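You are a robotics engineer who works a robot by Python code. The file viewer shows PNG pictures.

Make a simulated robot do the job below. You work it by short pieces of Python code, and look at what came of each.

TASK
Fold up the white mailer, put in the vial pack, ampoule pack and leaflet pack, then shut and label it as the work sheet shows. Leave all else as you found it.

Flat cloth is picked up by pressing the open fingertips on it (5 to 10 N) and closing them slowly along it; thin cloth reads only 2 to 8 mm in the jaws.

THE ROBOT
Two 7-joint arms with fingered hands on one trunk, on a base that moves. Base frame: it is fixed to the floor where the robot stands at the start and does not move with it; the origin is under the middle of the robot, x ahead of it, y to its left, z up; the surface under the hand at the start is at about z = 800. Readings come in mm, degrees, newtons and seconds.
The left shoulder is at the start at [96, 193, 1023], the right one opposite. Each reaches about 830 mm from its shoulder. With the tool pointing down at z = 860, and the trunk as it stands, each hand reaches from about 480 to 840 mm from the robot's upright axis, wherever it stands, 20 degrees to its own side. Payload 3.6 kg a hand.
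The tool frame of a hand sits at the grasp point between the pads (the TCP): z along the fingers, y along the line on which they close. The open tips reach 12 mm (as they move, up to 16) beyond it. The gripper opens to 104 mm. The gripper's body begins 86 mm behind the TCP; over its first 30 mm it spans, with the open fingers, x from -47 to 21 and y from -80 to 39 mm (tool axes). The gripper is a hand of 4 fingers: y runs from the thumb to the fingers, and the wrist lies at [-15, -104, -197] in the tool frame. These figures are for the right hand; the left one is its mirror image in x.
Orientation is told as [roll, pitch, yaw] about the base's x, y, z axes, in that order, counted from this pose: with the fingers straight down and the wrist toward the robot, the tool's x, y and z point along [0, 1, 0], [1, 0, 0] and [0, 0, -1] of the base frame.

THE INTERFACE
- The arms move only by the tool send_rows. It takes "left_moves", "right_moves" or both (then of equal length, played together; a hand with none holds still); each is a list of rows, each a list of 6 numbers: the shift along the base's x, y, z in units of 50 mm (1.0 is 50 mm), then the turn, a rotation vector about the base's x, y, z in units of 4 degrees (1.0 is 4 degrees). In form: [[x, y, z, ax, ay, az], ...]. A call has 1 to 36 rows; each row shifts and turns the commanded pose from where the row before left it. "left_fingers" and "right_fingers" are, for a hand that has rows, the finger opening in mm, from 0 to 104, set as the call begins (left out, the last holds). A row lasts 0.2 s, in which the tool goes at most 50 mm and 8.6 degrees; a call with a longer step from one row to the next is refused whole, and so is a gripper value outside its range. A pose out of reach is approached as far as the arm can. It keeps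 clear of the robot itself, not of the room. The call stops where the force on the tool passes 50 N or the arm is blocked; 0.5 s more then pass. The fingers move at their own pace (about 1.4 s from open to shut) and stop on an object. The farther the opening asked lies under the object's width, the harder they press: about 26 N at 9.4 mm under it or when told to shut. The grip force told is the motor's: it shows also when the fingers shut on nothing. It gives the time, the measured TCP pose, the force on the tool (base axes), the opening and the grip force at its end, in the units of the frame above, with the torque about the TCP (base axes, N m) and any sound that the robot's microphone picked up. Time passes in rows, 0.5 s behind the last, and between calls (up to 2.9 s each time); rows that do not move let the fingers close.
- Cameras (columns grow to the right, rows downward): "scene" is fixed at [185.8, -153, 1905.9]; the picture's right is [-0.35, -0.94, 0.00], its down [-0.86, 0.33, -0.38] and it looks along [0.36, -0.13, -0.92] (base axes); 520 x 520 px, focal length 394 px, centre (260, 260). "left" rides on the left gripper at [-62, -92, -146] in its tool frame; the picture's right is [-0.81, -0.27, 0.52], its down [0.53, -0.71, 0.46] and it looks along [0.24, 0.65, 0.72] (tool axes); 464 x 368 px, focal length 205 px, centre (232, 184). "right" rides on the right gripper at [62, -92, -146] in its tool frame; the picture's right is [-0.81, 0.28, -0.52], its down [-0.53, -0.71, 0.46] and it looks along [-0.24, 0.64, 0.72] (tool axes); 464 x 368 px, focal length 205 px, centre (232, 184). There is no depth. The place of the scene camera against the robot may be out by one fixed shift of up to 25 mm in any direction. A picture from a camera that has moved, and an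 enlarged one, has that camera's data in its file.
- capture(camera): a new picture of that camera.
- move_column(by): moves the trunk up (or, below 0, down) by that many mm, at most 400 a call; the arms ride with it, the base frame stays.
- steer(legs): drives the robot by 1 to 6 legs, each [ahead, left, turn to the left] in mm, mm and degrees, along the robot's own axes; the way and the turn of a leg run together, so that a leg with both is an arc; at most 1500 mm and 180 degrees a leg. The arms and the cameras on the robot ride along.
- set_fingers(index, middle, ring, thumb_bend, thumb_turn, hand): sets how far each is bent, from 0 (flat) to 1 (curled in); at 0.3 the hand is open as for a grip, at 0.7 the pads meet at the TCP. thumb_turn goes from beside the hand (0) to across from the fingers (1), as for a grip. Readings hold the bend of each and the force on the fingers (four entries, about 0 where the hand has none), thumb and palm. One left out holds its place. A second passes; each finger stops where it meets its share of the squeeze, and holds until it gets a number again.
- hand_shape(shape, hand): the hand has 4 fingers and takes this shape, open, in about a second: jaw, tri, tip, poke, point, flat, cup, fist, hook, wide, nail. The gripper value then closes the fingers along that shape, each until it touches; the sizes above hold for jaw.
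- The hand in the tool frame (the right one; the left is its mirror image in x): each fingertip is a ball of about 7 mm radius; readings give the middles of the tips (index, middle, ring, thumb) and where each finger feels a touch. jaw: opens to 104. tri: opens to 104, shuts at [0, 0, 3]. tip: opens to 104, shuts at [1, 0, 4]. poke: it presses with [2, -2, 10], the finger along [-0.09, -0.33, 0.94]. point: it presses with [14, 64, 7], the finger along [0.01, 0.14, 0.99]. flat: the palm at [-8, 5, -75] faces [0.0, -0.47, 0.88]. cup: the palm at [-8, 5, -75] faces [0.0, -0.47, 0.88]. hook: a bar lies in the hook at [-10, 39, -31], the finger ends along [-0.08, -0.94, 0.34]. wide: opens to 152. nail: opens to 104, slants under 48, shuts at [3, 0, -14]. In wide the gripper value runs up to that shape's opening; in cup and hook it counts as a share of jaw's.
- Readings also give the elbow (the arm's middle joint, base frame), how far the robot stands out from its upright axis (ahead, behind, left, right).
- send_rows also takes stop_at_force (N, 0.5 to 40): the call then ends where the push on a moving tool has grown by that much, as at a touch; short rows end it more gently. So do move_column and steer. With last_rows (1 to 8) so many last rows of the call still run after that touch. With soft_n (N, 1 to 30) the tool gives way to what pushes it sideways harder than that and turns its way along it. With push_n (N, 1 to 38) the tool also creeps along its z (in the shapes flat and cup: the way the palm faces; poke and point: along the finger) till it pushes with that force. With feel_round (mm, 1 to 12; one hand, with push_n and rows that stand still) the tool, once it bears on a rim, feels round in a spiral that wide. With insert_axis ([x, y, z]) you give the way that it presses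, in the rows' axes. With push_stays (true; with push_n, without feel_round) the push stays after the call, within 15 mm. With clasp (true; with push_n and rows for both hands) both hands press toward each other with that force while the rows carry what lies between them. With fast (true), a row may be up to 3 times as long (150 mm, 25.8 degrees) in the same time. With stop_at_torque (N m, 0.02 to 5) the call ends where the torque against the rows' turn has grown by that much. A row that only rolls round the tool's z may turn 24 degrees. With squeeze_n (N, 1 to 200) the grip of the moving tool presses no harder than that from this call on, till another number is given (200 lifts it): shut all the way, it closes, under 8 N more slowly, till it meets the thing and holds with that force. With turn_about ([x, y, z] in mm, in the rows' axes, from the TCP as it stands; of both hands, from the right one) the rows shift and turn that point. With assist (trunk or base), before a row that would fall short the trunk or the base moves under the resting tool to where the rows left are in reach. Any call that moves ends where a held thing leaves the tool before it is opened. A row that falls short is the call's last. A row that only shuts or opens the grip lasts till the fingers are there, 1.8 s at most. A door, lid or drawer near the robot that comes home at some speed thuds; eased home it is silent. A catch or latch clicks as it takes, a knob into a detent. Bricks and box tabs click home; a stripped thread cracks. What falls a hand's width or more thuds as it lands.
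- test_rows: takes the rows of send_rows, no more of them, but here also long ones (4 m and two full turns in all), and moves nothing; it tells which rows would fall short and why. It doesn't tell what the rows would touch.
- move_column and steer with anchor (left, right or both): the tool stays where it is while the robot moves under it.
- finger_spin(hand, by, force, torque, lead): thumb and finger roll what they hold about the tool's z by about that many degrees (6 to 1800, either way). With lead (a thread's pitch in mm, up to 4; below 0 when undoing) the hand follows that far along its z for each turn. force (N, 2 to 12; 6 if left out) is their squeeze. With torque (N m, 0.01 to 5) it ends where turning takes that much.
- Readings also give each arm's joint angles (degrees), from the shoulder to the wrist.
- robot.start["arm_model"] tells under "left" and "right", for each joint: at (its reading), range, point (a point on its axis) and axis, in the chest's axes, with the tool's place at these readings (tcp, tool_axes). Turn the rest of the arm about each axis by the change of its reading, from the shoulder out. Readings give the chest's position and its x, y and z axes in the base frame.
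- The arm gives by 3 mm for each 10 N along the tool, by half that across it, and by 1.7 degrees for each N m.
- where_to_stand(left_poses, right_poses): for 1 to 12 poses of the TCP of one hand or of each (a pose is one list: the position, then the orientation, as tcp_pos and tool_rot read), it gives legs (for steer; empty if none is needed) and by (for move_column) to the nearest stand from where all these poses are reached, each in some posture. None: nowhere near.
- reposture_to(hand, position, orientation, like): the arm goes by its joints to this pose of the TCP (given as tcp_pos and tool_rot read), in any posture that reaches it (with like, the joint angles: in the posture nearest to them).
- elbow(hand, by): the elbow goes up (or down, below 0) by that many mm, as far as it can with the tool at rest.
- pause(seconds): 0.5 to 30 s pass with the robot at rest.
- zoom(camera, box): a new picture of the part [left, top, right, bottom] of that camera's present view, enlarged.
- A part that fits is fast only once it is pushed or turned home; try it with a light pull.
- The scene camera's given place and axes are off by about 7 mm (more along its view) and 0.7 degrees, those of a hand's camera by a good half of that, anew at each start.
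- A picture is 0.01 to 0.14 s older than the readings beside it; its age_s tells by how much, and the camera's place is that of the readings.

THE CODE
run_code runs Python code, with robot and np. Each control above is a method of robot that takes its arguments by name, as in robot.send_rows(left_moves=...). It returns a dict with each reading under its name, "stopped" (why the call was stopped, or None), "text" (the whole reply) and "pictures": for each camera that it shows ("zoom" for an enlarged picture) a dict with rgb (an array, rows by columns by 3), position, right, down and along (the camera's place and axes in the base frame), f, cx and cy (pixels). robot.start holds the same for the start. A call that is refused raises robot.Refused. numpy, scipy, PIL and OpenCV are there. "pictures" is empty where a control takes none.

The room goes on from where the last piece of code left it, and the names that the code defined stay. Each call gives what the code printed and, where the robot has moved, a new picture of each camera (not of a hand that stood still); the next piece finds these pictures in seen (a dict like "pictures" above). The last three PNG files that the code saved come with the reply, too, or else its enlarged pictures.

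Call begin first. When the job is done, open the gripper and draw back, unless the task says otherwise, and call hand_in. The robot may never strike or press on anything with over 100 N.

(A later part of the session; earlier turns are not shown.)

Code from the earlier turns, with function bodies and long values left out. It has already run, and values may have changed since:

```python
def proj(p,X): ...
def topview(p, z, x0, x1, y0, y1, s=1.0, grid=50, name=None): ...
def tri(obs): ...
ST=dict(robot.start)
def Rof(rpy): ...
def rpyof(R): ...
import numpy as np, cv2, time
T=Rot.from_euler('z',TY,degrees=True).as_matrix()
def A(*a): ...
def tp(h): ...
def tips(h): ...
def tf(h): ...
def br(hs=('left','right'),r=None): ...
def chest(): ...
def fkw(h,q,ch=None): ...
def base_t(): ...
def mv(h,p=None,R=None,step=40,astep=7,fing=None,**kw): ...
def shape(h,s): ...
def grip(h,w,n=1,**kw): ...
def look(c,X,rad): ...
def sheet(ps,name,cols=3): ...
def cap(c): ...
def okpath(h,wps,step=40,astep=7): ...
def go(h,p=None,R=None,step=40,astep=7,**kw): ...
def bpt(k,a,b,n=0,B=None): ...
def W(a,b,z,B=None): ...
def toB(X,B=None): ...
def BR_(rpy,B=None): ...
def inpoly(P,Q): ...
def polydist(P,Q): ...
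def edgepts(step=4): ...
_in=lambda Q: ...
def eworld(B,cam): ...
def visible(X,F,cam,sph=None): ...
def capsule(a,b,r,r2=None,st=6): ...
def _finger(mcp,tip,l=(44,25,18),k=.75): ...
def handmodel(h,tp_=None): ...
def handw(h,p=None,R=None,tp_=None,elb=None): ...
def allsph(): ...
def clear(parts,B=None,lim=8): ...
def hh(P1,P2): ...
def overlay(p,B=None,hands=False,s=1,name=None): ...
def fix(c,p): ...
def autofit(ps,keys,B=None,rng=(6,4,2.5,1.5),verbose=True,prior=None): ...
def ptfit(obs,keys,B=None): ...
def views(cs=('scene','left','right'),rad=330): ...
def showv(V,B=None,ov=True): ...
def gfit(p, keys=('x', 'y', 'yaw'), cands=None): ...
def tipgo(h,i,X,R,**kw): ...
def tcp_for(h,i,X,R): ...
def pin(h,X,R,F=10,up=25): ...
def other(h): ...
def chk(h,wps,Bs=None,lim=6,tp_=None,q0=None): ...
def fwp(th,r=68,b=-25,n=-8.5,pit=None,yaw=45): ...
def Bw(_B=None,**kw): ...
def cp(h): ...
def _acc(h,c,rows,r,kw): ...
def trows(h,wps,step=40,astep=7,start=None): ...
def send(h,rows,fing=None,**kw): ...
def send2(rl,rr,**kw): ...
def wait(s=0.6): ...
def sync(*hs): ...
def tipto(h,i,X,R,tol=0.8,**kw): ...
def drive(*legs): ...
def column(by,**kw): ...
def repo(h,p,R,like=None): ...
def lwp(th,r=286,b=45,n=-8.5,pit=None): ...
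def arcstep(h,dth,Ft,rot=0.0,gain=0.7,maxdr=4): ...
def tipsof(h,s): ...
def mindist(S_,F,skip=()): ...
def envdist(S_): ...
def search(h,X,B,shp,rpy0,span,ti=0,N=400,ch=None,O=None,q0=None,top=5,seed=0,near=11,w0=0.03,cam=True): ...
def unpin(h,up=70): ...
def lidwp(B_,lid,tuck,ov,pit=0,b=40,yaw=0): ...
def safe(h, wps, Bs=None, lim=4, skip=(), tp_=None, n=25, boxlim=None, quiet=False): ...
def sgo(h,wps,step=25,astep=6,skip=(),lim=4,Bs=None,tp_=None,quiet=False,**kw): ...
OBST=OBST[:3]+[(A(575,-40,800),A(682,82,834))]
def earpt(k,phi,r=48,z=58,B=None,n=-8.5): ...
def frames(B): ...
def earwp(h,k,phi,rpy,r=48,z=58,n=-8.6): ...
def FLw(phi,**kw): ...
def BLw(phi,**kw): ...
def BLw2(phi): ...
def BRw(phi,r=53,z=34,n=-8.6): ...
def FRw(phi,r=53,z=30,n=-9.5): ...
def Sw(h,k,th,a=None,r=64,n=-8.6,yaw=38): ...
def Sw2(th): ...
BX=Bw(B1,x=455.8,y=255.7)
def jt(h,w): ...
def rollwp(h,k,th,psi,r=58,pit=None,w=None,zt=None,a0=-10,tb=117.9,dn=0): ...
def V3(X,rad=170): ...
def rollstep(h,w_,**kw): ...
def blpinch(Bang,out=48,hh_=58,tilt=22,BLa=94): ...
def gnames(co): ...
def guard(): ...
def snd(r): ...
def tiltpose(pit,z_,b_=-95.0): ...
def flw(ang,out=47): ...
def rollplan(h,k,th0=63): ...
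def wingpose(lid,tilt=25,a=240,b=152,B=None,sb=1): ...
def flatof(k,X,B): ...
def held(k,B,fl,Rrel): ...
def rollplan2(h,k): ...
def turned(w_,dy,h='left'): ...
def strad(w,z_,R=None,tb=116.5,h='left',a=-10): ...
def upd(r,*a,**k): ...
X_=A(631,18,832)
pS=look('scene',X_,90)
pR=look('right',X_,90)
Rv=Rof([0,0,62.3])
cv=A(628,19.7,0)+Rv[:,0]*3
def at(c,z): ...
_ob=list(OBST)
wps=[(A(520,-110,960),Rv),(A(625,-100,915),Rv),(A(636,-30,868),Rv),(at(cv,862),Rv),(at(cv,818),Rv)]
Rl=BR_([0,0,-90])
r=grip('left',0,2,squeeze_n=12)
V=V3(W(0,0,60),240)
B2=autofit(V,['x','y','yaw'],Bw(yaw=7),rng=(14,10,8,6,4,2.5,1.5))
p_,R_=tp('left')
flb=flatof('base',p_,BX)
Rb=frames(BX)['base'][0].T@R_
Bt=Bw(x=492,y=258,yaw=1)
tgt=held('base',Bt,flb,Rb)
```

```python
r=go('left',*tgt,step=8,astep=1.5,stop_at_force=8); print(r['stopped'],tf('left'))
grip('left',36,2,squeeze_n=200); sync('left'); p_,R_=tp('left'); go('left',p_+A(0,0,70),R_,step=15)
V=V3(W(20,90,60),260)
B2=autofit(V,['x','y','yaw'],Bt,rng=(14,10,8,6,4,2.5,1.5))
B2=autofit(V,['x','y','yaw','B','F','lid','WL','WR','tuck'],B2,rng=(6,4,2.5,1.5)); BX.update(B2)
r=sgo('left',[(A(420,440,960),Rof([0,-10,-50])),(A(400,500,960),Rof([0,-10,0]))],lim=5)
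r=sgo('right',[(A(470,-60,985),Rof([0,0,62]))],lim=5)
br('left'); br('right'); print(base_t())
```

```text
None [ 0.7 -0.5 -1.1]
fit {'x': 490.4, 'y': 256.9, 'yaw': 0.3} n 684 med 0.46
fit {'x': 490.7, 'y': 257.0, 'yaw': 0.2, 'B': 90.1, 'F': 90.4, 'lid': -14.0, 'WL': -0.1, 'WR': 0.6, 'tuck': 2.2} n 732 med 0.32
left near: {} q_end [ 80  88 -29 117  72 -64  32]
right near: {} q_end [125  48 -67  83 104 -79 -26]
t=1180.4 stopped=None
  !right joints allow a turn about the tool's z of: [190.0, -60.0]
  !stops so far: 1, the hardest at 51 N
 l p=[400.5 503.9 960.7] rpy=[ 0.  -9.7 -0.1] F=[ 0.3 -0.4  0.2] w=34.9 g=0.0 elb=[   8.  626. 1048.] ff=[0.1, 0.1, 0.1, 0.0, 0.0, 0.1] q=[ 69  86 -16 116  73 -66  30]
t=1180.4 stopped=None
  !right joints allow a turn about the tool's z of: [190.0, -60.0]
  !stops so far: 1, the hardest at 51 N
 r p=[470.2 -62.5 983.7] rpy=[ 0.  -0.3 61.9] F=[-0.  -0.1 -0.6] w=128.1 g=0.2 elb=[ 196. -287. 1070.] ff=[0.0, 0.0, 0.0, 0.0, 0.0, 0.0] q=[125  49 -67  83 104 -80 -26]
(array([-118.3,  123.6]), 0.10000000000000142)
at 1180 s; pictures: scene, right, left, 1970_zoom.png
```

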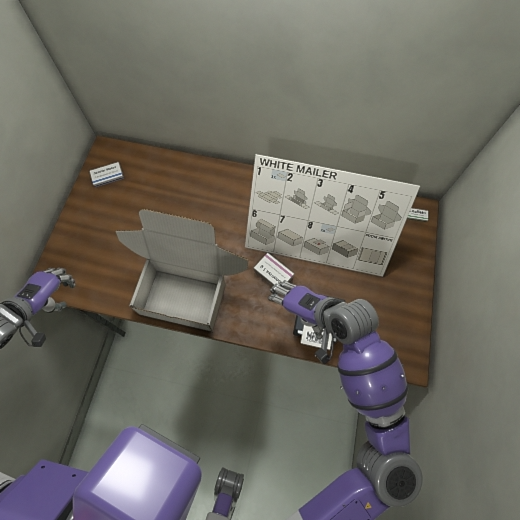

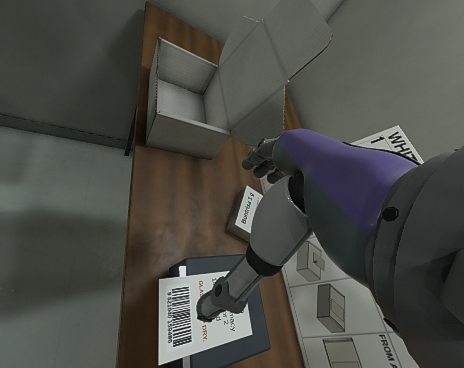

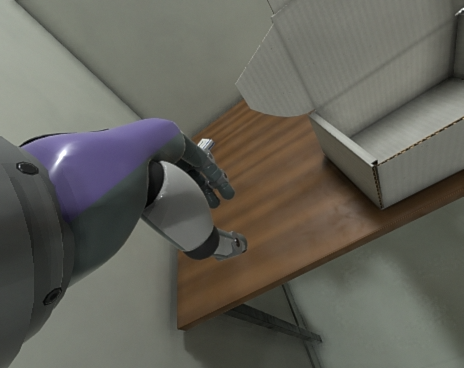

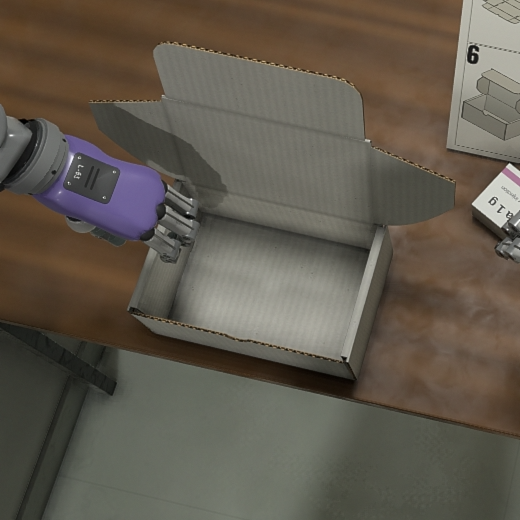

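```python
r=sgo('left',[(A(470,530,960),Rof([0,-10,0]))],lim=5); br('left')
r=drive([90,0,0]); print(base_t(),r['stopped'] if isinstance(r,dict) else r); br('left'); br('right')
X_=A(628,20,832)
pS=look('scene',X_,90); pR=look('right',X_,90)
topview(pR,832,540,720,-70,110,s=3,grid=20,name='t.png'); topview(pS,832,540,720,-70,110,s=3,grid=20,name='t2.png')
OBST.pop(3)
wps=[(at(cv,900)+A(-10,-20,0),Rv),(at(cv,862),Rv),(at(cv,818),Rv)]
print(safe('right',wps,lim=5))
```

```text
left near: {} q_end [ 84  68 -22  99  64 -76  17]
t=1181.7 stopped=None
  !left joints allow a turn about the tool's z of: [100.0, -160.0]
  !stops so far: 1, the hardest at 51 N
 l p=[470.6 530.  960.1] rpy=[-0.2 -9.5 -0.2] F=[0.  0.4 0.9] w=34.9 g=0.0 elb=[ 90. 599. 991.] ff=[0.0, 0.0, 0.1, 0.1, 0.1, 0.0] q=[ 85  67 -22  98  64 -77  16]
base (array([-27.7, 119.2]), -0.3999999999999986) None
(array([-27.7, 119.2]), -0.3999999999999986) None
t=1183.1 stopped=None
  !stops so far: 1, the hardest at 51 N
 l p=[561.6 530.8 959.2] rpy=[ 0.1 -9.5 -0.2] F=[ 0.3 -0.1 -0.6] w=34.9 g=0.2 elb=[182. 599. 990.] ff=[0.0, 0.1, 0.0, 0.0, 0.0, 0.0] q=[ 85  67 -22  98  64 -77  16]
t=1183.1 stopped=None
  !stops so far: 1, the hardest at 51 N
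 r p=[560.1 -61.9 984.3] rpy=[ 0.2 -0.1 61.9] F=[-0.1 -0.1  0.7] w=128.1 g=0.0 elb=[ 289. -285. 1068.] ff=[0.1, 0.1, 0.0, 0.1, 0.0, 0.1] q=[125  48 -67  83 104 -80 -26]
right near: {'ring-env': (7, 2)} q_end [111  32 -72  68  94 -63 -33]
True
at 1183 s; pictures: scene, right, left, t.png, t2.png
```

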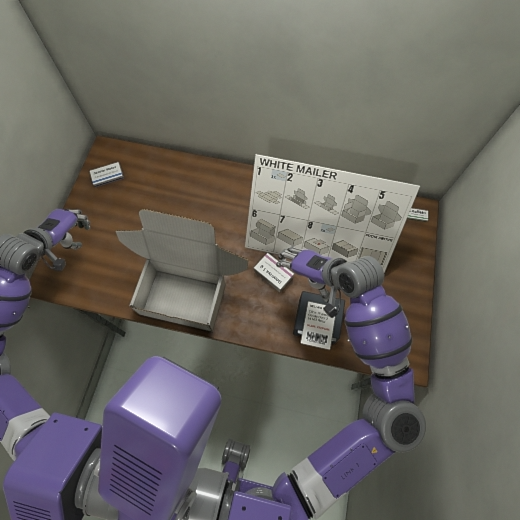

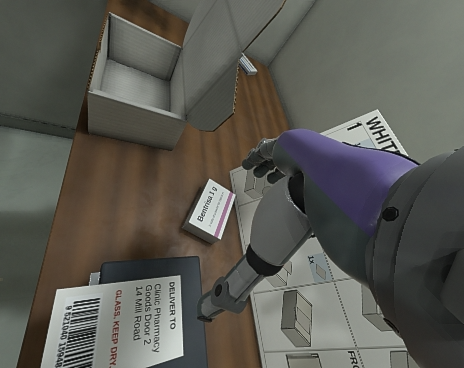

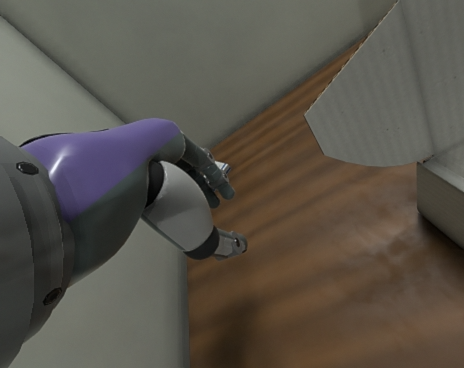

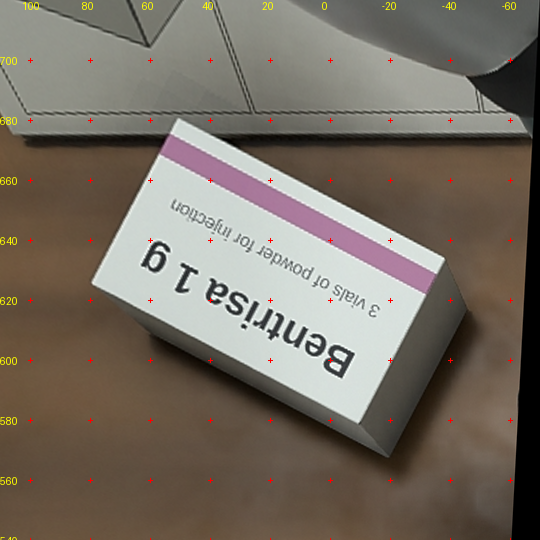

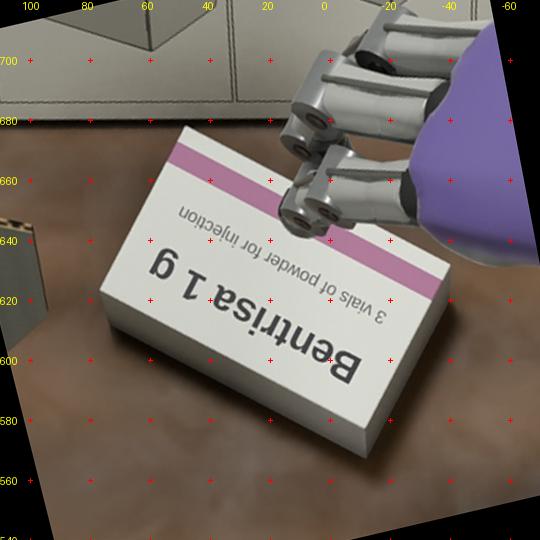

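```python
cv=A(629,19.5,0)+Rv[:,0]*5
r=sgo('right',[(at(cv,900)+A(-10,-20,0),Rv),(at(cv,858),Rv)],lim=5,step=25)
pR=look('right',A(629,20,832),90); topview(pR,832,540,720,-70,110,s=3,grid=20,name='t.png'); print(tips('right'))
```

```text
right near: {} q_end [115  32 -72  69  95 -66 -30]
[[652.5  87.1 861.8]
 [667.6  79.2 861.8]
 [683.1  71.9 865.8]
 [591.5 -41.7 863.7]]
at 1185 s; pictures: scene, right, t.png
```

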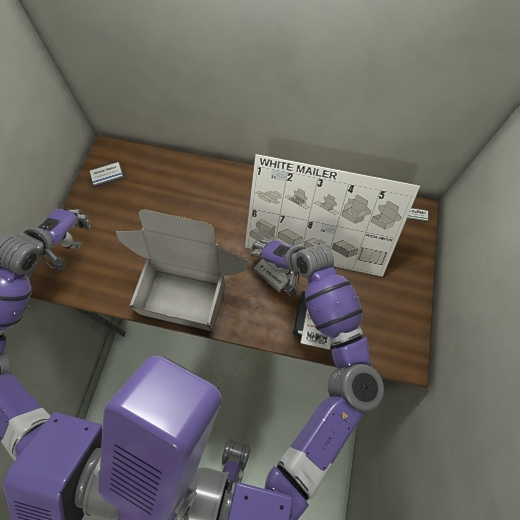

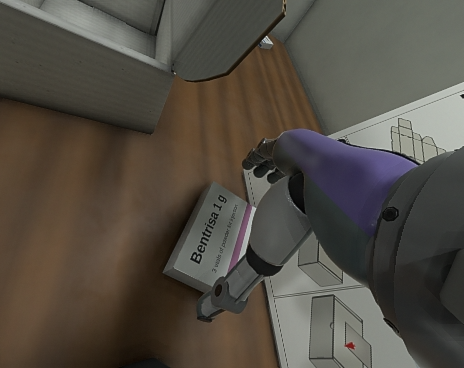

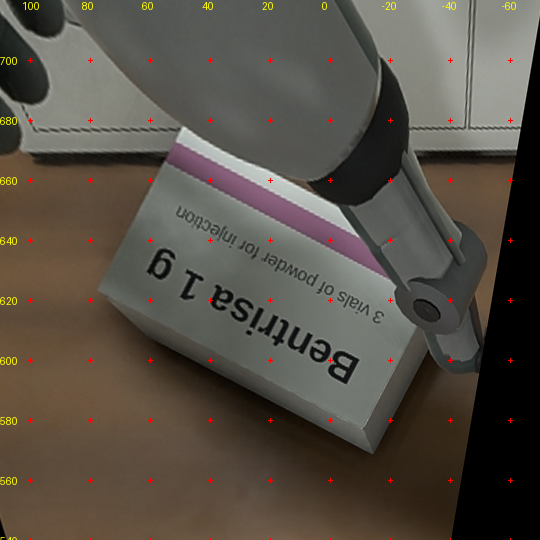

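```python
r=go('right',at(cv,817),Rv,step=10,stop_at_force=3); print(r['stopped'],tips('right').round())
assert not r['stopped']
r=grip('right',60,2,squeeze_n=14); br('right'); sync('right'); zg=tp('right')[0][2]
r=go('right',tp('right')[0]+A(-8,-8,45),tp('right')[1],step=12); br('right')
r=go('right',A(600,-15,935),Rv,step=20); br('right')
sheet([look('right',tp('right')[0],90),look('scene',tp('right')[0],110)],'s.png',2)
```

```text
None [[653.  89. 820.]
 [668.  81. 820.]
 [683.  73. 824.]
 [592. -40. 822.]]
t=1188.5 stopped=None
  !right joints allow a turn about the tool's z of: [160.0, -40.0]
  !stops so far: 1, the hardest at 51 N
 r p=[624.4  21.8 817.3] rpy=[-0.2  0.3 62.3] F=[-0.7 -1.1  3.5] w=92.5 g=12.2 elb=[ 333. -216.  998.] ff=[4.7, 3.1, 1.6, 0.0, 12.8, 0.1] q=[111  32 -73  69  94 -63 -32]
t=1190.4 stopped=None
  !right joints allow a turn about the tool's z of: [160.0, -40.0]
  !stops so far: 1, the hardest at 51 N
 r p=[615.4  12.8 861.9] rpy=[ 0.  -0.1 62.3] F=[ 0.   0.  -1.6] w=90.5 g=14.0 elb=[ 332. -226. 1019.] ff=[7.5, 4.4, 2.4, 0.1, 15.0, 0.0] q=[115  35 -72  72  96 -66 -30]
t=1191.6 stopped=None
  !right joints allow a turn about the tool's z of: [170.0, -50.0]
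  !stops so far: 1, the hardest at 51 N
 r p=[602.2 -16.2 935.2] rpy=[-0.1 -0.1 62.4] F=[ 0.4 -0.3 -1.6] w=90.4 g=13.9 elb=[ 321. -244. 1050.] ff=[7.4, 4.5, 2.5, 0.0, 15.0, 0.0] q=[121  39 -68  75  99 -75 -28]
at 1192 s; pictures: scene, right, s.png
```

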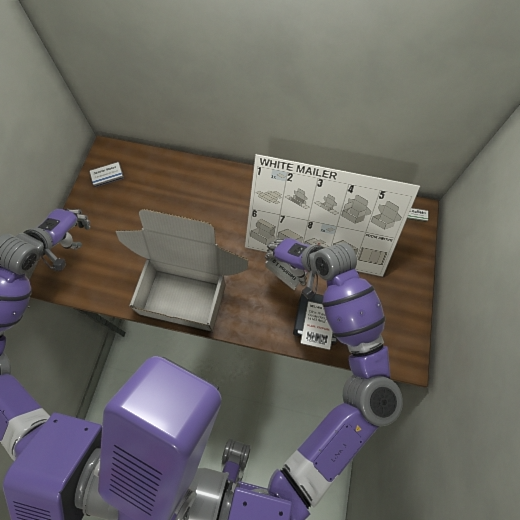

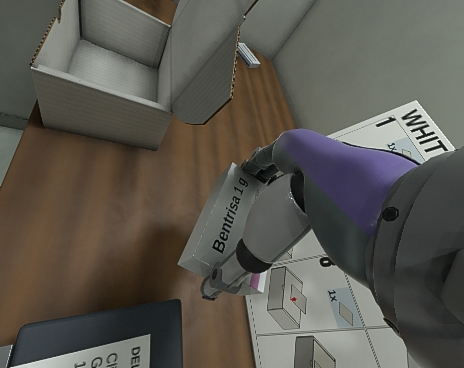

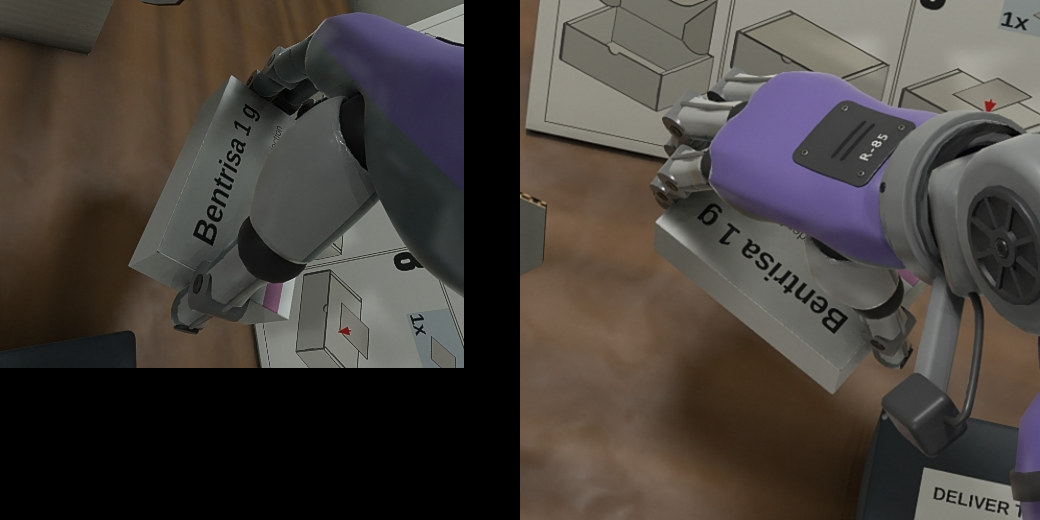

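```python
pR=look('right',tp('right')[0],90); pS=look('scene',tp('right')[0],110)
def boxcorners(c,R,dims):
    return np.array([c+R@(A(i,j,k)*dims/2) for i in(-1,1) for j in(-1,1) for k in(-1,1)])
from PIL import Image, ImageDraw
def drawbox(p,Cn,col=(255,0,0)):
    im=Image.fromarray(p['rgb'].astype(np.uint8)).copy(); d=ImageDraw.Draw(im); uv=[np.ravel(proj(p,x))[:2] for x in Cn]
    for i in range(8):
        for j in range(i+1,8):
            if bin(i^j).count('1')==1:
                for s in np.linspace(0,1,14): u=uv[i]+(uv[j]-uv[i])*s; d.point((u[0],u[1]),fill=col); d.point((u[0]+1,u[1]),fill=col)
    q=dict(p); q['rgb']=np.array(im); return q
p_,R_=tp('right'); Cn=boxcorners(p_+R_@A(-5,0,1.3),R_,A(61,100,32))
sheet([drawbox(pR,Cn),drawbox(pS,Cn)],'s.png',2)
for a_,b_ in(((232,75),(135,246)),((129,265),(315,393))):
    X_=tri([(pR,a_),(pS,b_)]); X_=X_[0] if isinstance(X_,tuple) else X_; print(R_.T@(X_-p_))
```

```text
[ 31.9  41.3 -20.5]
[ 27.6 -50.9  11.9]
at 1192 s; pictures: s.png
```

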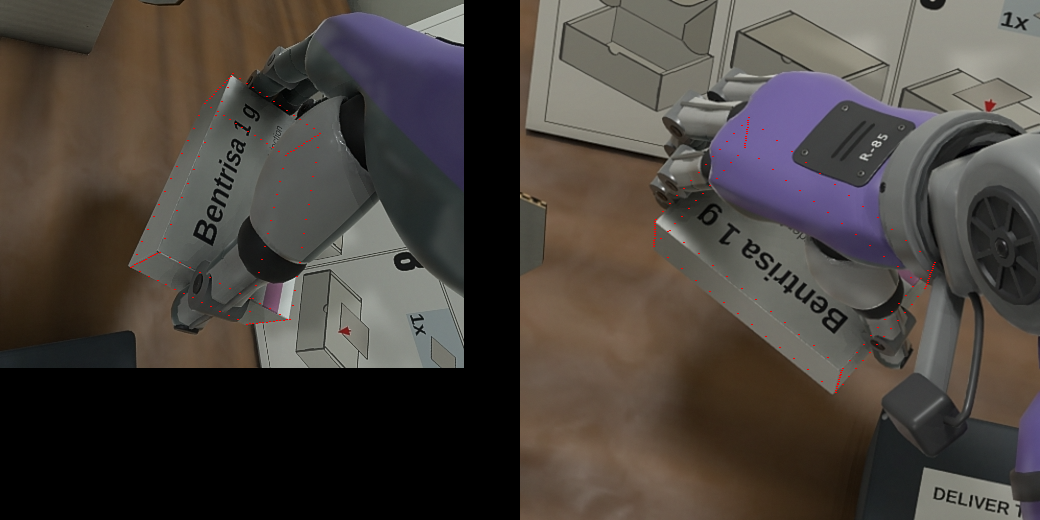

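```python
Rr=BR_([0,0,90])
wps=[(A(505,-10,940),Rof([0,0,75])),(W(8,-100,135),Rr),(W(11,0,130),Rr)]
r=sgo('right',wps,lim=5,step=25); br('right')
print(safe('right',[(W(12,0,19),Rr)],lim=4)); chk('right',[(W(12,0,19),Rr)],lim=20,tp_=np.array(ST['right_fingertips'])*[1,1.15,1])
V=V3(W(0,0,60),200); p_,R_=tp('right'); Cn=boxcorners(p_+R_@A(-5,0,1.3),R_,A(61,100,32))
B2=autofit(V,['x','y','yaw','lid'],BX,rng=(6,4,2.5,1.5)); showv([drawbox(v,Cn,(0,255,0)) for v in V],B2)
```

```text
right near: {} q_end [122   8 -72  75  98 -73 -25]
t=1195.3 stopped=None
  !right joints allow a turn about the tool's z of: [140.0, -50.0]
  !stops so far: 1, the hardest at 51 N
 r p=[500.9 256.9 929.4] rpy=[ 0.  -0.2 90.1] F=[-0.1  0.2 -0.7] w=90.1 g=13.7 elb=[ 372.  -90. 1050.] ff=[6.3, 4.4, 2.4, 0.0, 13.7, 0.1] q=[123   8 -73  76  99 -72 -25]
right near: {'index-env': (11, 0), 'index-box': (8, 0), 'middle-env': (10, 0), 'middle-box': (6, 0), 'ring-box': (9, 0), 'thumb-box': (9, 0)} q_end [113   9 -78  76  93 -63 -29]
True
0 err0 [113   9 -78  76  93 -63 -29] elb [368. -94. 994.] {'index-base': 7.6, 'index-table': 10.9, 'middle-base': 6.2, 'middle-table': 9.5, 'ring-base': 9.5, 'ring-B': 15.7, 'ring-lid': 15.7, 'ring-table': 12.8, 'thumb-base': 9.4, 'thumb-table': 12.7, 'palm-B': 16.6, 'palm-lid': 16.2} (222, 'index', 'thumb')
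fit {'x': 488.6, 'y': 256.1, 'yaw': 0.0, 'lid': -14.9} n 448 med 0.5
at 1195 s; pictures: scene, right, v0.png, v1.png, v2.png
```

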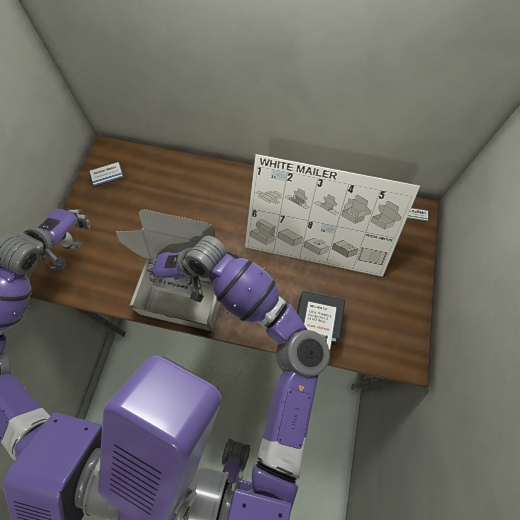

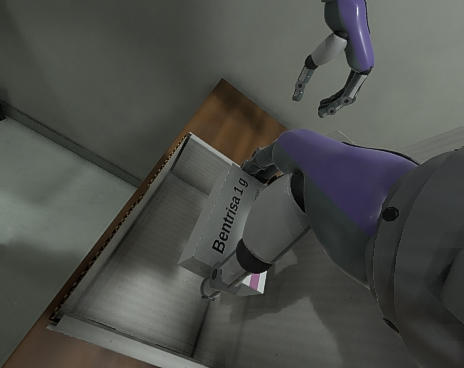

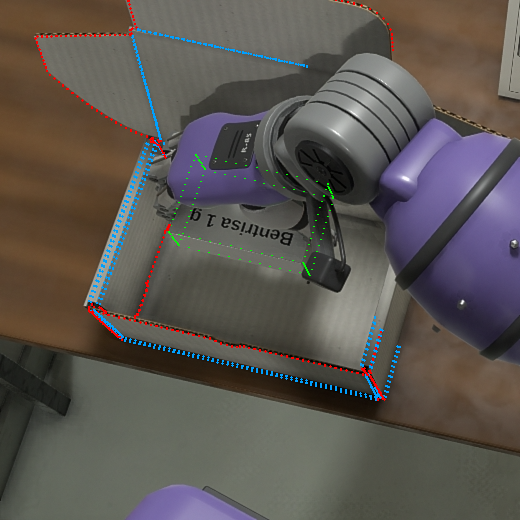

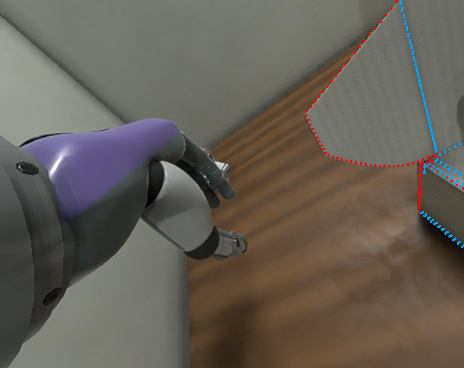

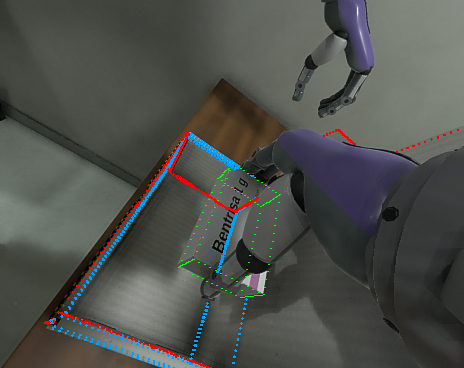

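```python
r=go('right',W(13,0,32),Rr,step=15,stop_at_force=6); print(r['stopped'],tf('right'))
r=mv('right',W(13,0,13),Rr,step=2,stop_at_force=3); print(r['stopped'],toB(tp('right')[0]),tf('right'))
r=grip('right',116,2); sync('right'); br('right')
r=go('right',W(11,0,130),Rr,step=15,stop_at_force=4); print(r['stopped'])
r=sgo('right',[(W(-20,-170,160),BR_([0,0,60]))],lim=5)
shape('right','jaw')
pS=look('scene',W(0,0,30),140); topview(pS,835.3,410,570,140,380,s=2.5,grid=20,name='t.png')
```

```text
None [-0.3 -0.2 -0.5]
stopped in row 9 (right hand): the force on the tool changed by as much as was asked; the commanded pose now lies on the row's line, as far along as the tool got [13.5 -1.2 18.9] [0.1 0.6 0.8]
t=1204.1 stopped=None
  !stops so far: 1, the hardest at 51 N
 r p=[501.7 255.9 822. ] rpy=[ 0.  -0.3 90. ] F=[-0.1  0.9 -0.1] w=112.0 g=0.0 elb=[371. -95. 997.] ff=[0.0, 0.0, 0.1, 0.0, 0.0, 0.0] q=[113  10 -79  76  94 -62 -29]
None
right near: {} q_end [125  42 -71 111  91 -71  10]
at 1213 s; pictures: scene, right, t.png
```

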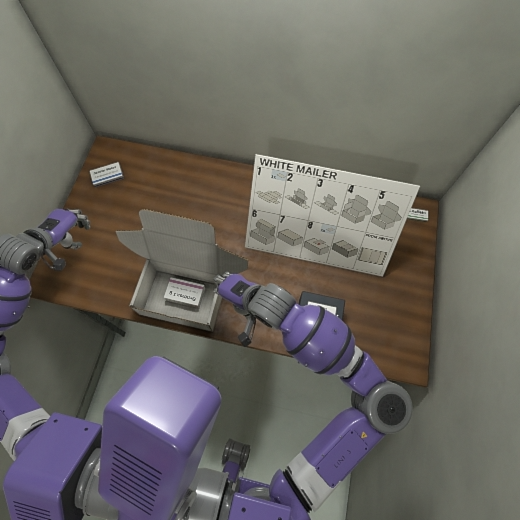

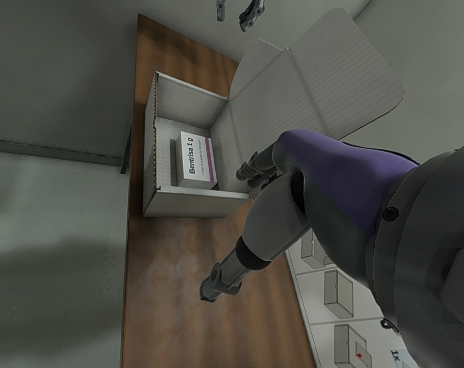

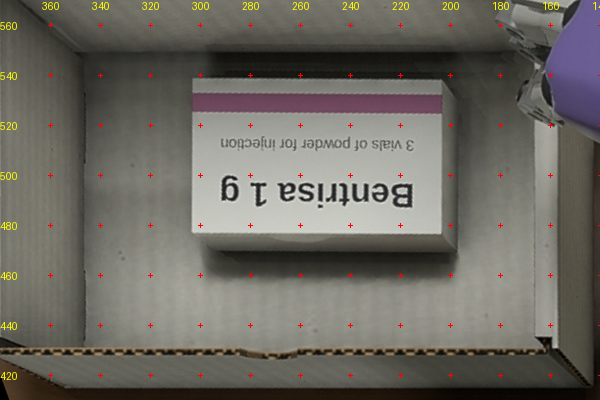

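```python
grip('right',60,1,squeeze_n=200)
OBST.append((A(477,203,801),A(539,303,836)))
r=sgo('right',[(A(450,-110,1000),Rof([0,0,45]))],lim=5); br('right')
pS=look('scene',A(839,625,815),100); topview(pS,816,760,920,540,710,s=3,grid=20,name='t.png')
def tobase(p,R): 
    return list(map(float,T@p))+list(map(float,rpyof(T@R)))
print(ST['left_tcp_pos'],ST['left_tool_rot'],tobase(*tp('left')))
print(ST['stands out'],ST['trunk travel left (down, up)'],chest())
```

```text
right near: {} q_end [126  71 -64 114 102 -78   0]
t=1219.0 stopped=None
  !right joints allow a turn about the tool's z of: [170.0, -160.0]
  !stops so far: 1, the hardest at 51 N
 r p=[ 452.5 -107.3  998.8] rpy=[ 0.1  0.  45.2] F=[ 0.7 -0.3  0.1] w=61.0 g=0.2 elb=[ 186. -356. 1074.] ff=[0.0, 0.0, 0.1, 0.0, 0.1, 0.1] q=[128  72 -66 114 103 -77   0]
[761.5, 132.7, 959.3] [0.1, -9.5, -33.7] [761.4999999999998, 132.7, 959.3, 0.09999999999999697, -9.499999999999982, -33.70000000000002]
[645.0, 287.0, 546.0, 551.0] [-284.0, 252.0] (array([  45.8,  121.8, 1067.5]), array([[ 0.8,  0. ,  0.6],
       [-0. ,  1. , -0. ],
       [-0.6, -0. ,  0.8]]))
at 1219 s; pictures: scene, right, t.png
```

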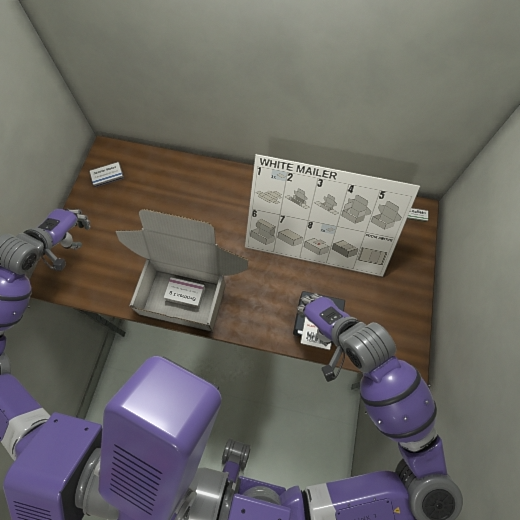

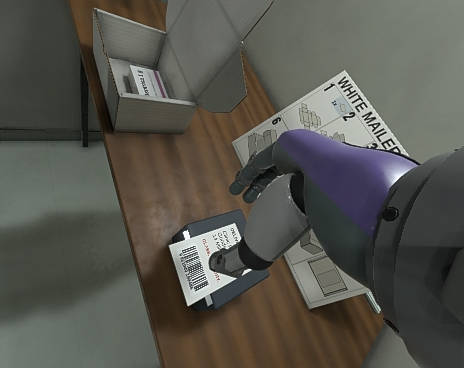

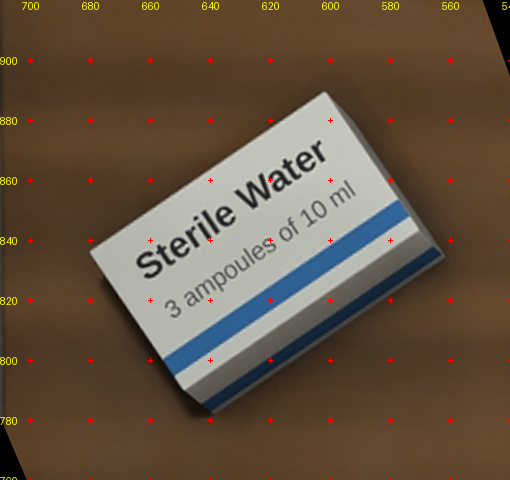

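```python
r=sgo('right',[(A(535,-50,1000),Rof([0,0,55]))],lim=5); br('right')
Ra=Rof([0,0,34.3]); ca=A(840,625.2,0)
for roll in (0,):
    P1=tobase(at(ca,811),Ra); P2=tobase(at(ca,880),Ra)
    r=robot.where_to_stand(left_poses=[P1,P2]); print(r['text'][:600])
ch_=chest(); 
wr=at(ca,811)+Ra@A(15,-104,-197); sh=fkw('left',np.array(ST['left_joint angles']))[2][1]; print(wr,sh,[np.linalg.norm(wr-sh-A(dd,0,0)).round() for dd in (0,100,136,160)])
```

```text
right near: {} q_end [128  52 -67  93 101 -78 -12]
t=1220.4 stopped=None
  !right joints allow a turn about the tool's z of: [190.0, -70.0]
  !stops so far: 1, the hardest at 51 N
 r p=[537.7 -48.5 999.3] rpy=[ 0.1  0.5 55.1] F=[ 0.6 -0.1 -0.5] w=61.0 g=0.0 elb=[ 277. -296. 1078.] ff=[0.0, 0.0, 0.0, 0.0, 0.0, 0.0] q=[129  51 -69  92 101 -78 -12]
legs: [[225.0, 150.0, 0.0]]
by: 0.0
[ 745.6  579.  1008. ] [  62.5  314.3 1055.6] [np.float64(734.0), np.float64(642.0), np.float64(610.0), np.float64(588.0)]
at 1220 s; pictures: scene, right
```

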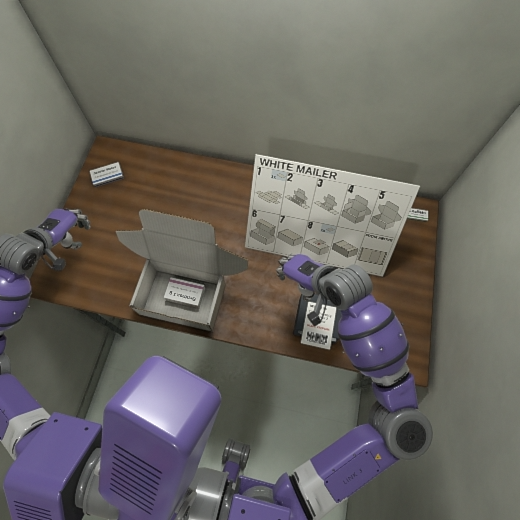

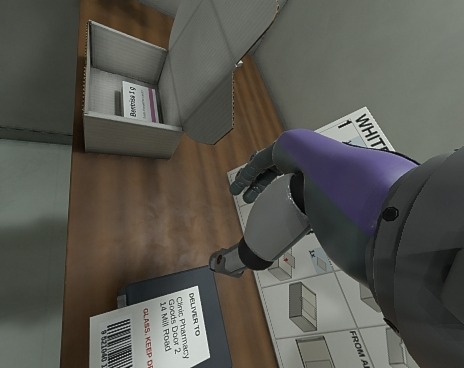

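```python
r=sgo('right',[(A(505,-75,1010),Rof([0,0,50]))],lim=5); br('right')
grip('left',80,1)
r=sgo('left',[(A(610,535,930),Rof([0,-5,25]))],lim=5); br('left')
def ridecheck(dx,dy):
    for h in('left','right'):
        H_=handw(h); out={}
        for s in np.linspace(0,1,8):
            for k,S_ in H_.items():
                S2=S_.copy(); S2[:,:3]+=A(dx,dy,0)*s
                for kind,d in(('env',envdist(S2)),('box',mindist(S2,frames(BX)))):
                    out[k+'-'+kind]=min(out.get(k+'-'+kind,1e9),round(float(d)))
        print(h,{k:v for k,v in out.items() if v<40})
ridecheck(165,40)
```

```text
right near: {} q_end [129  59 -67 101 101 -79  -5]
t=1221.3 stopped=None
  !right joints allow a turn about the tool's z of: [190.0, -90.0]
  !stops so far: 1, the hardest at 51 N
 r p=[ 508.1  -74.1 1009. ] rpy=[-0.1  0.2 50. ] F=[-0.3 -0.1 -0.1] w=61.0 g=0.1 elb=[ 248. -324. 1079.] ff=[0.1, 0.0, 0.0, 0.0, 0.1, 0.0] q=[129  58 -67 101 101 -79  -5]
left near: {} q_end [ 96  54 -33  88  41 -88  38]
t=1223.6 stopped=None
  !left joints allow a turn about the tool's z of: [90.0, -100.0]
  !stops so far: 1, the hardest at 51 N
 l p=[610.6 534.2 930.1] rpy=[-0.1 -4.9 25.1] F=[ 0.8 -0.5  0. ] w=80.3 g=0.2 elb=[249. 553. 975.] ff=[0.1, 0.0, 0.1, 0.0, 0.0, 0.0] q=[ 95  53 -32  88  40 -89  37]
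left {}
right {}
at 1224 s; pictures: scene, right, left
```

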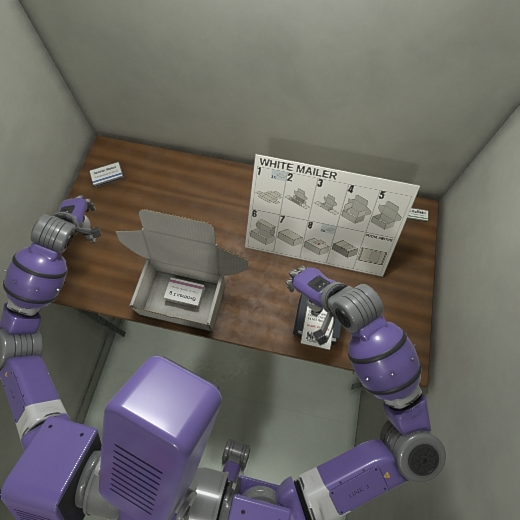

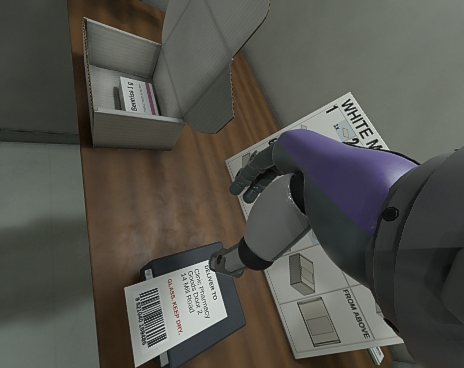

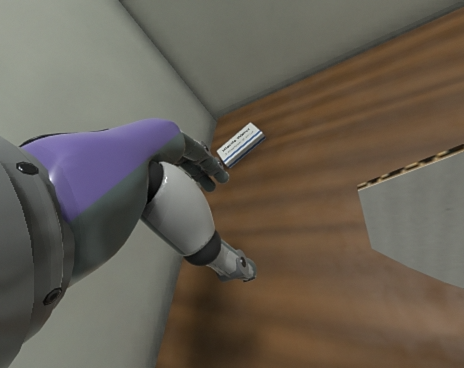

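```python
r=drive([130,35,0]); print(ST['stands out'])
pS=cap('scene'); sheet([look('scene',A(330,150,800),260),look('right',A(350,150,700),300)],'s.png',2)
sh=fkw('left',np.array(ST['left_joint angles']))[2][1]; print(np.linalg.norm(wr-sh),sh)
```

```text
base (array([105.2, 155.5]), -0.3999999999999986) None
[700.0, 287.0, 507.0, 517.0]
598.345241375738 [ 195.4  348.7 1055.2]
at 1225 s; pictures: scene, right, left, s.png
```

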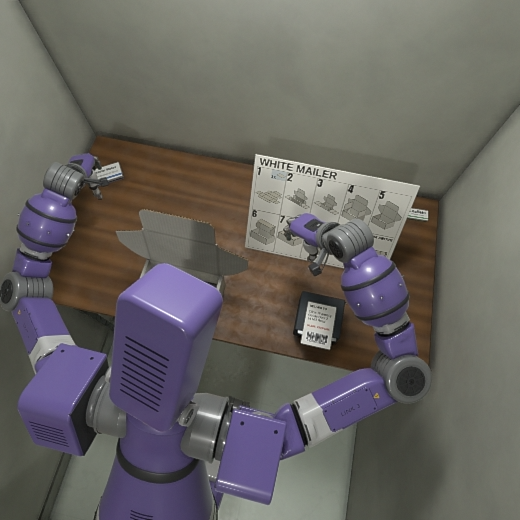

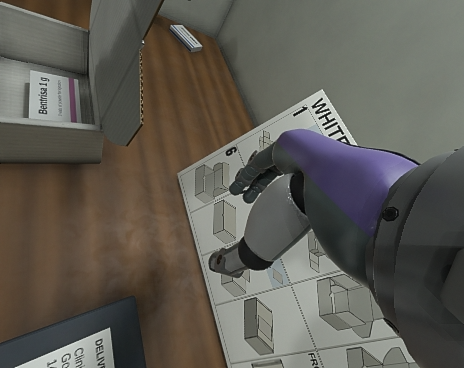

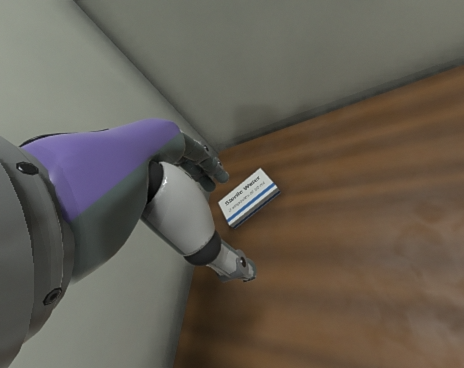

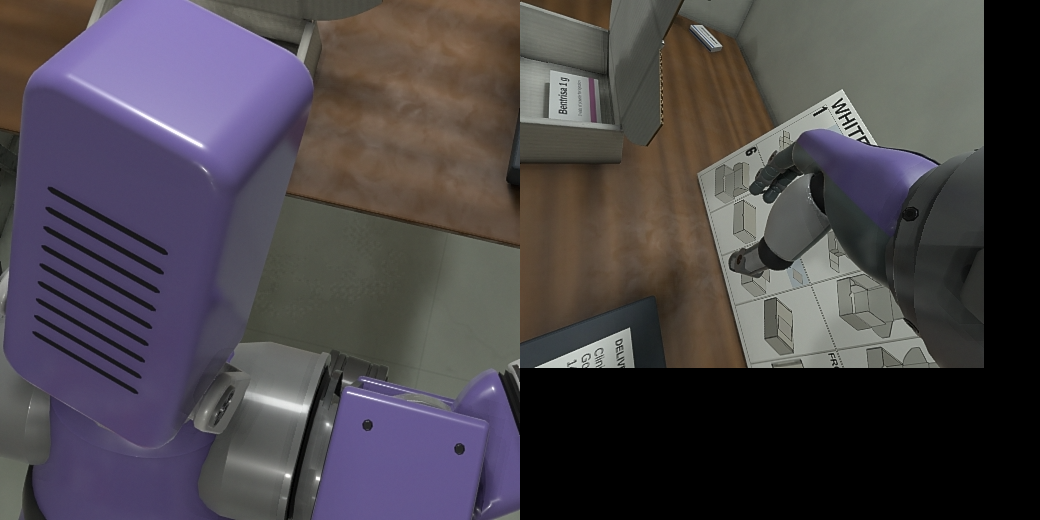

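```python
ridecheck(35,15)
r=drive([35,15,0])
_ob=list(OBST); OBST.pop(2)
ca=A(840,625.2,0)+Ra[:,0]*-6
print(Ra.round(2),ca)
r=sgo('left',[(at(ca,862),Ra)],lim=5,step=25); br('left')
pL=look('left',A(840,625,816),80); topview(pL,816,760,920,540,710,s=3,grid=20,name='t.png'); print(tips('left'))
print(safe('left',[(at(ca,812),Ra)],lim=-5), okpath('left',[(at(ca,812),Ra)]))
```

```text
left {}
right {}
base (array([139.5, 168.4]), -0.29999999999999716) None
[[-0.6  0.8  0. ]
 [ 0.8  0.6  0. ]
 [ 0.   0.  -1. ]] [843.4 620.2   0. ]
left near: {} q_end [103  41 -38  55  33 -78  34]
t=1227.7 stopped=None
  !left joints allow a turn about the tool's z of: [50.0, -40.0]
  !stops so far: 1, the hardest at 51 N
 l p=[843.5 616.7 865.9] rpy=[-0.2  0.  34.2] F=[-0.3  0.1 -1.5] w=80.3 g=0.0 elb=[469. 552. 984.] ff=[0.1, 0.0, 0.1, 0.0, 0.1, 0.0] q=[103  40 -36  55  32 -78  33]
[[885.1 638.8 862.4]
 [876.4 652.2 862.1]
 [867.3 666.6 864.6]
 [803.9 589.8 862.7]]
left near: {'index-env': (2, 0), 'middle-env': (1, 0), 'ring-env': (4, 0), 'thumb-env': (1, 0)} q_end [ 98  40 -37  54  31 -72  35]
True True
at 1228 s; pictures: scene, right, left, t.png
```

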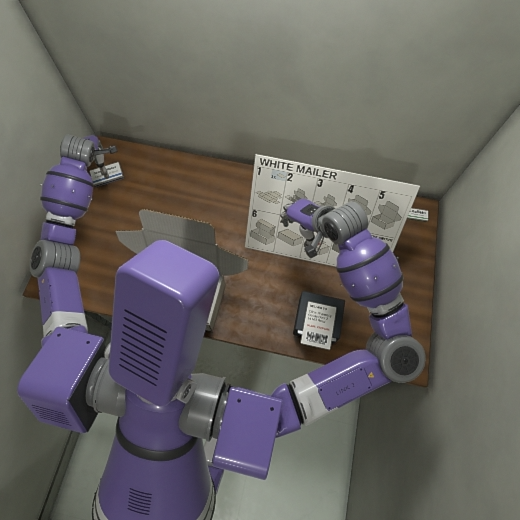

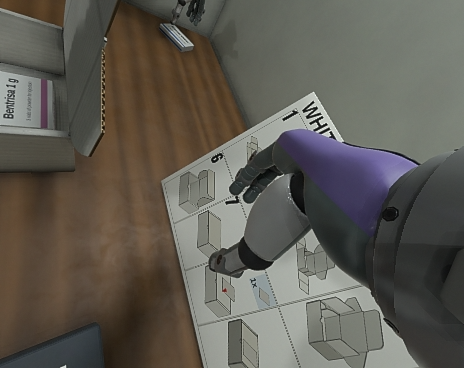

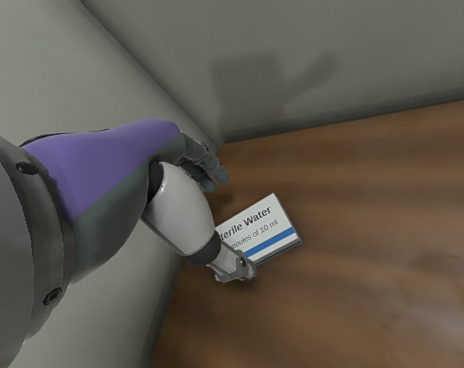

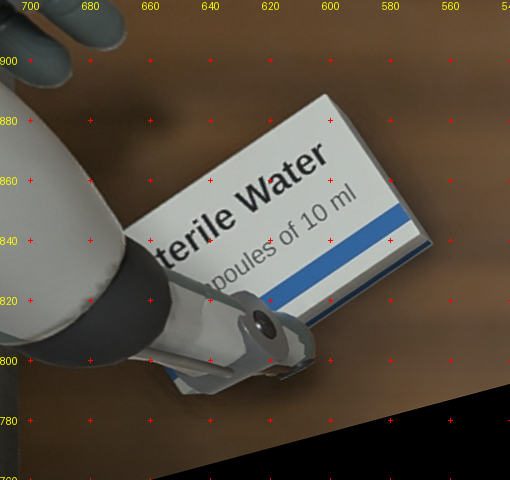

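```python
sync('left')
r=go('left',at(ca,825),Ra,step=12,stop_at_force=3); print(r['stopped'],tp('left')[0])
r=mv('left',at(ca,812.5),Ra,step=3,stop_at_force=3); print(r['stopped'],tp('left')[0],tips('left').round())
r=grip('left',30,2,squeeze_n=10); br('left'); sync('left'); pg,Rg=tp('left')
flA=Rg.T@(A(840,625.2,807.5)-pg); print(flA)
r=go('left',pg+A(-5,-5,50),Rg,step=12); br('left')
p_,R_=tp('left'); Cn=boxcorners(p_+R_@flA,R_,A(95,55.5,16))
sheet([drawbox(look('left',p_,80),Cn),drawbox(look('right',p_,80),Cn),drawbox(look('scene',p_,100),Cn)],'s.png',3)
```

```text
None [843.1 620.8 822.2]
None [843.4 621.2 811.2] [[885. 644. 808.]
 [876. 657. 807.]
 [867. 671. 810.]
 [804. 594. 808.]]
t=1233.2 stopped=None
  !left joints allow a turn about the tool's z of: [50.0, -40.0]
  !stops so far: 1, the hardest at 51 N
 l p=[843.6 620.8 811.1] rpy=[ 0.   0.1 34.6] F=[ 0.3 -0.3  2.9] w=50.4 g=10.4 elb=[463. 548. 958.] ff=[8.6, 1.4, 1.9, 0.0, 8.6, 0.0] q=[ 97  40 -36  54  30 -73  35]
[ 5.4 -0.8  3.7]
t=1235.2 stopped=None
  !left joints allow a turn about the tool's z of: [50.0, -50.0]
  !stops so far: 1, the hardest at 51 N
 l p=[836.2 616.9 859.7] rpy=[-0.   0.2 34.6] F=[-0.2  1.  -0.3] w=49.3 g=9.9 elb=[466. 554. 976.] ff=[6.0, 2.4, 1.3, 0.0, 9.7, 0.1] q=[101  41 -35  58  31 -80  34]
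at 1235 s; pictures: scene, left, s.png
```

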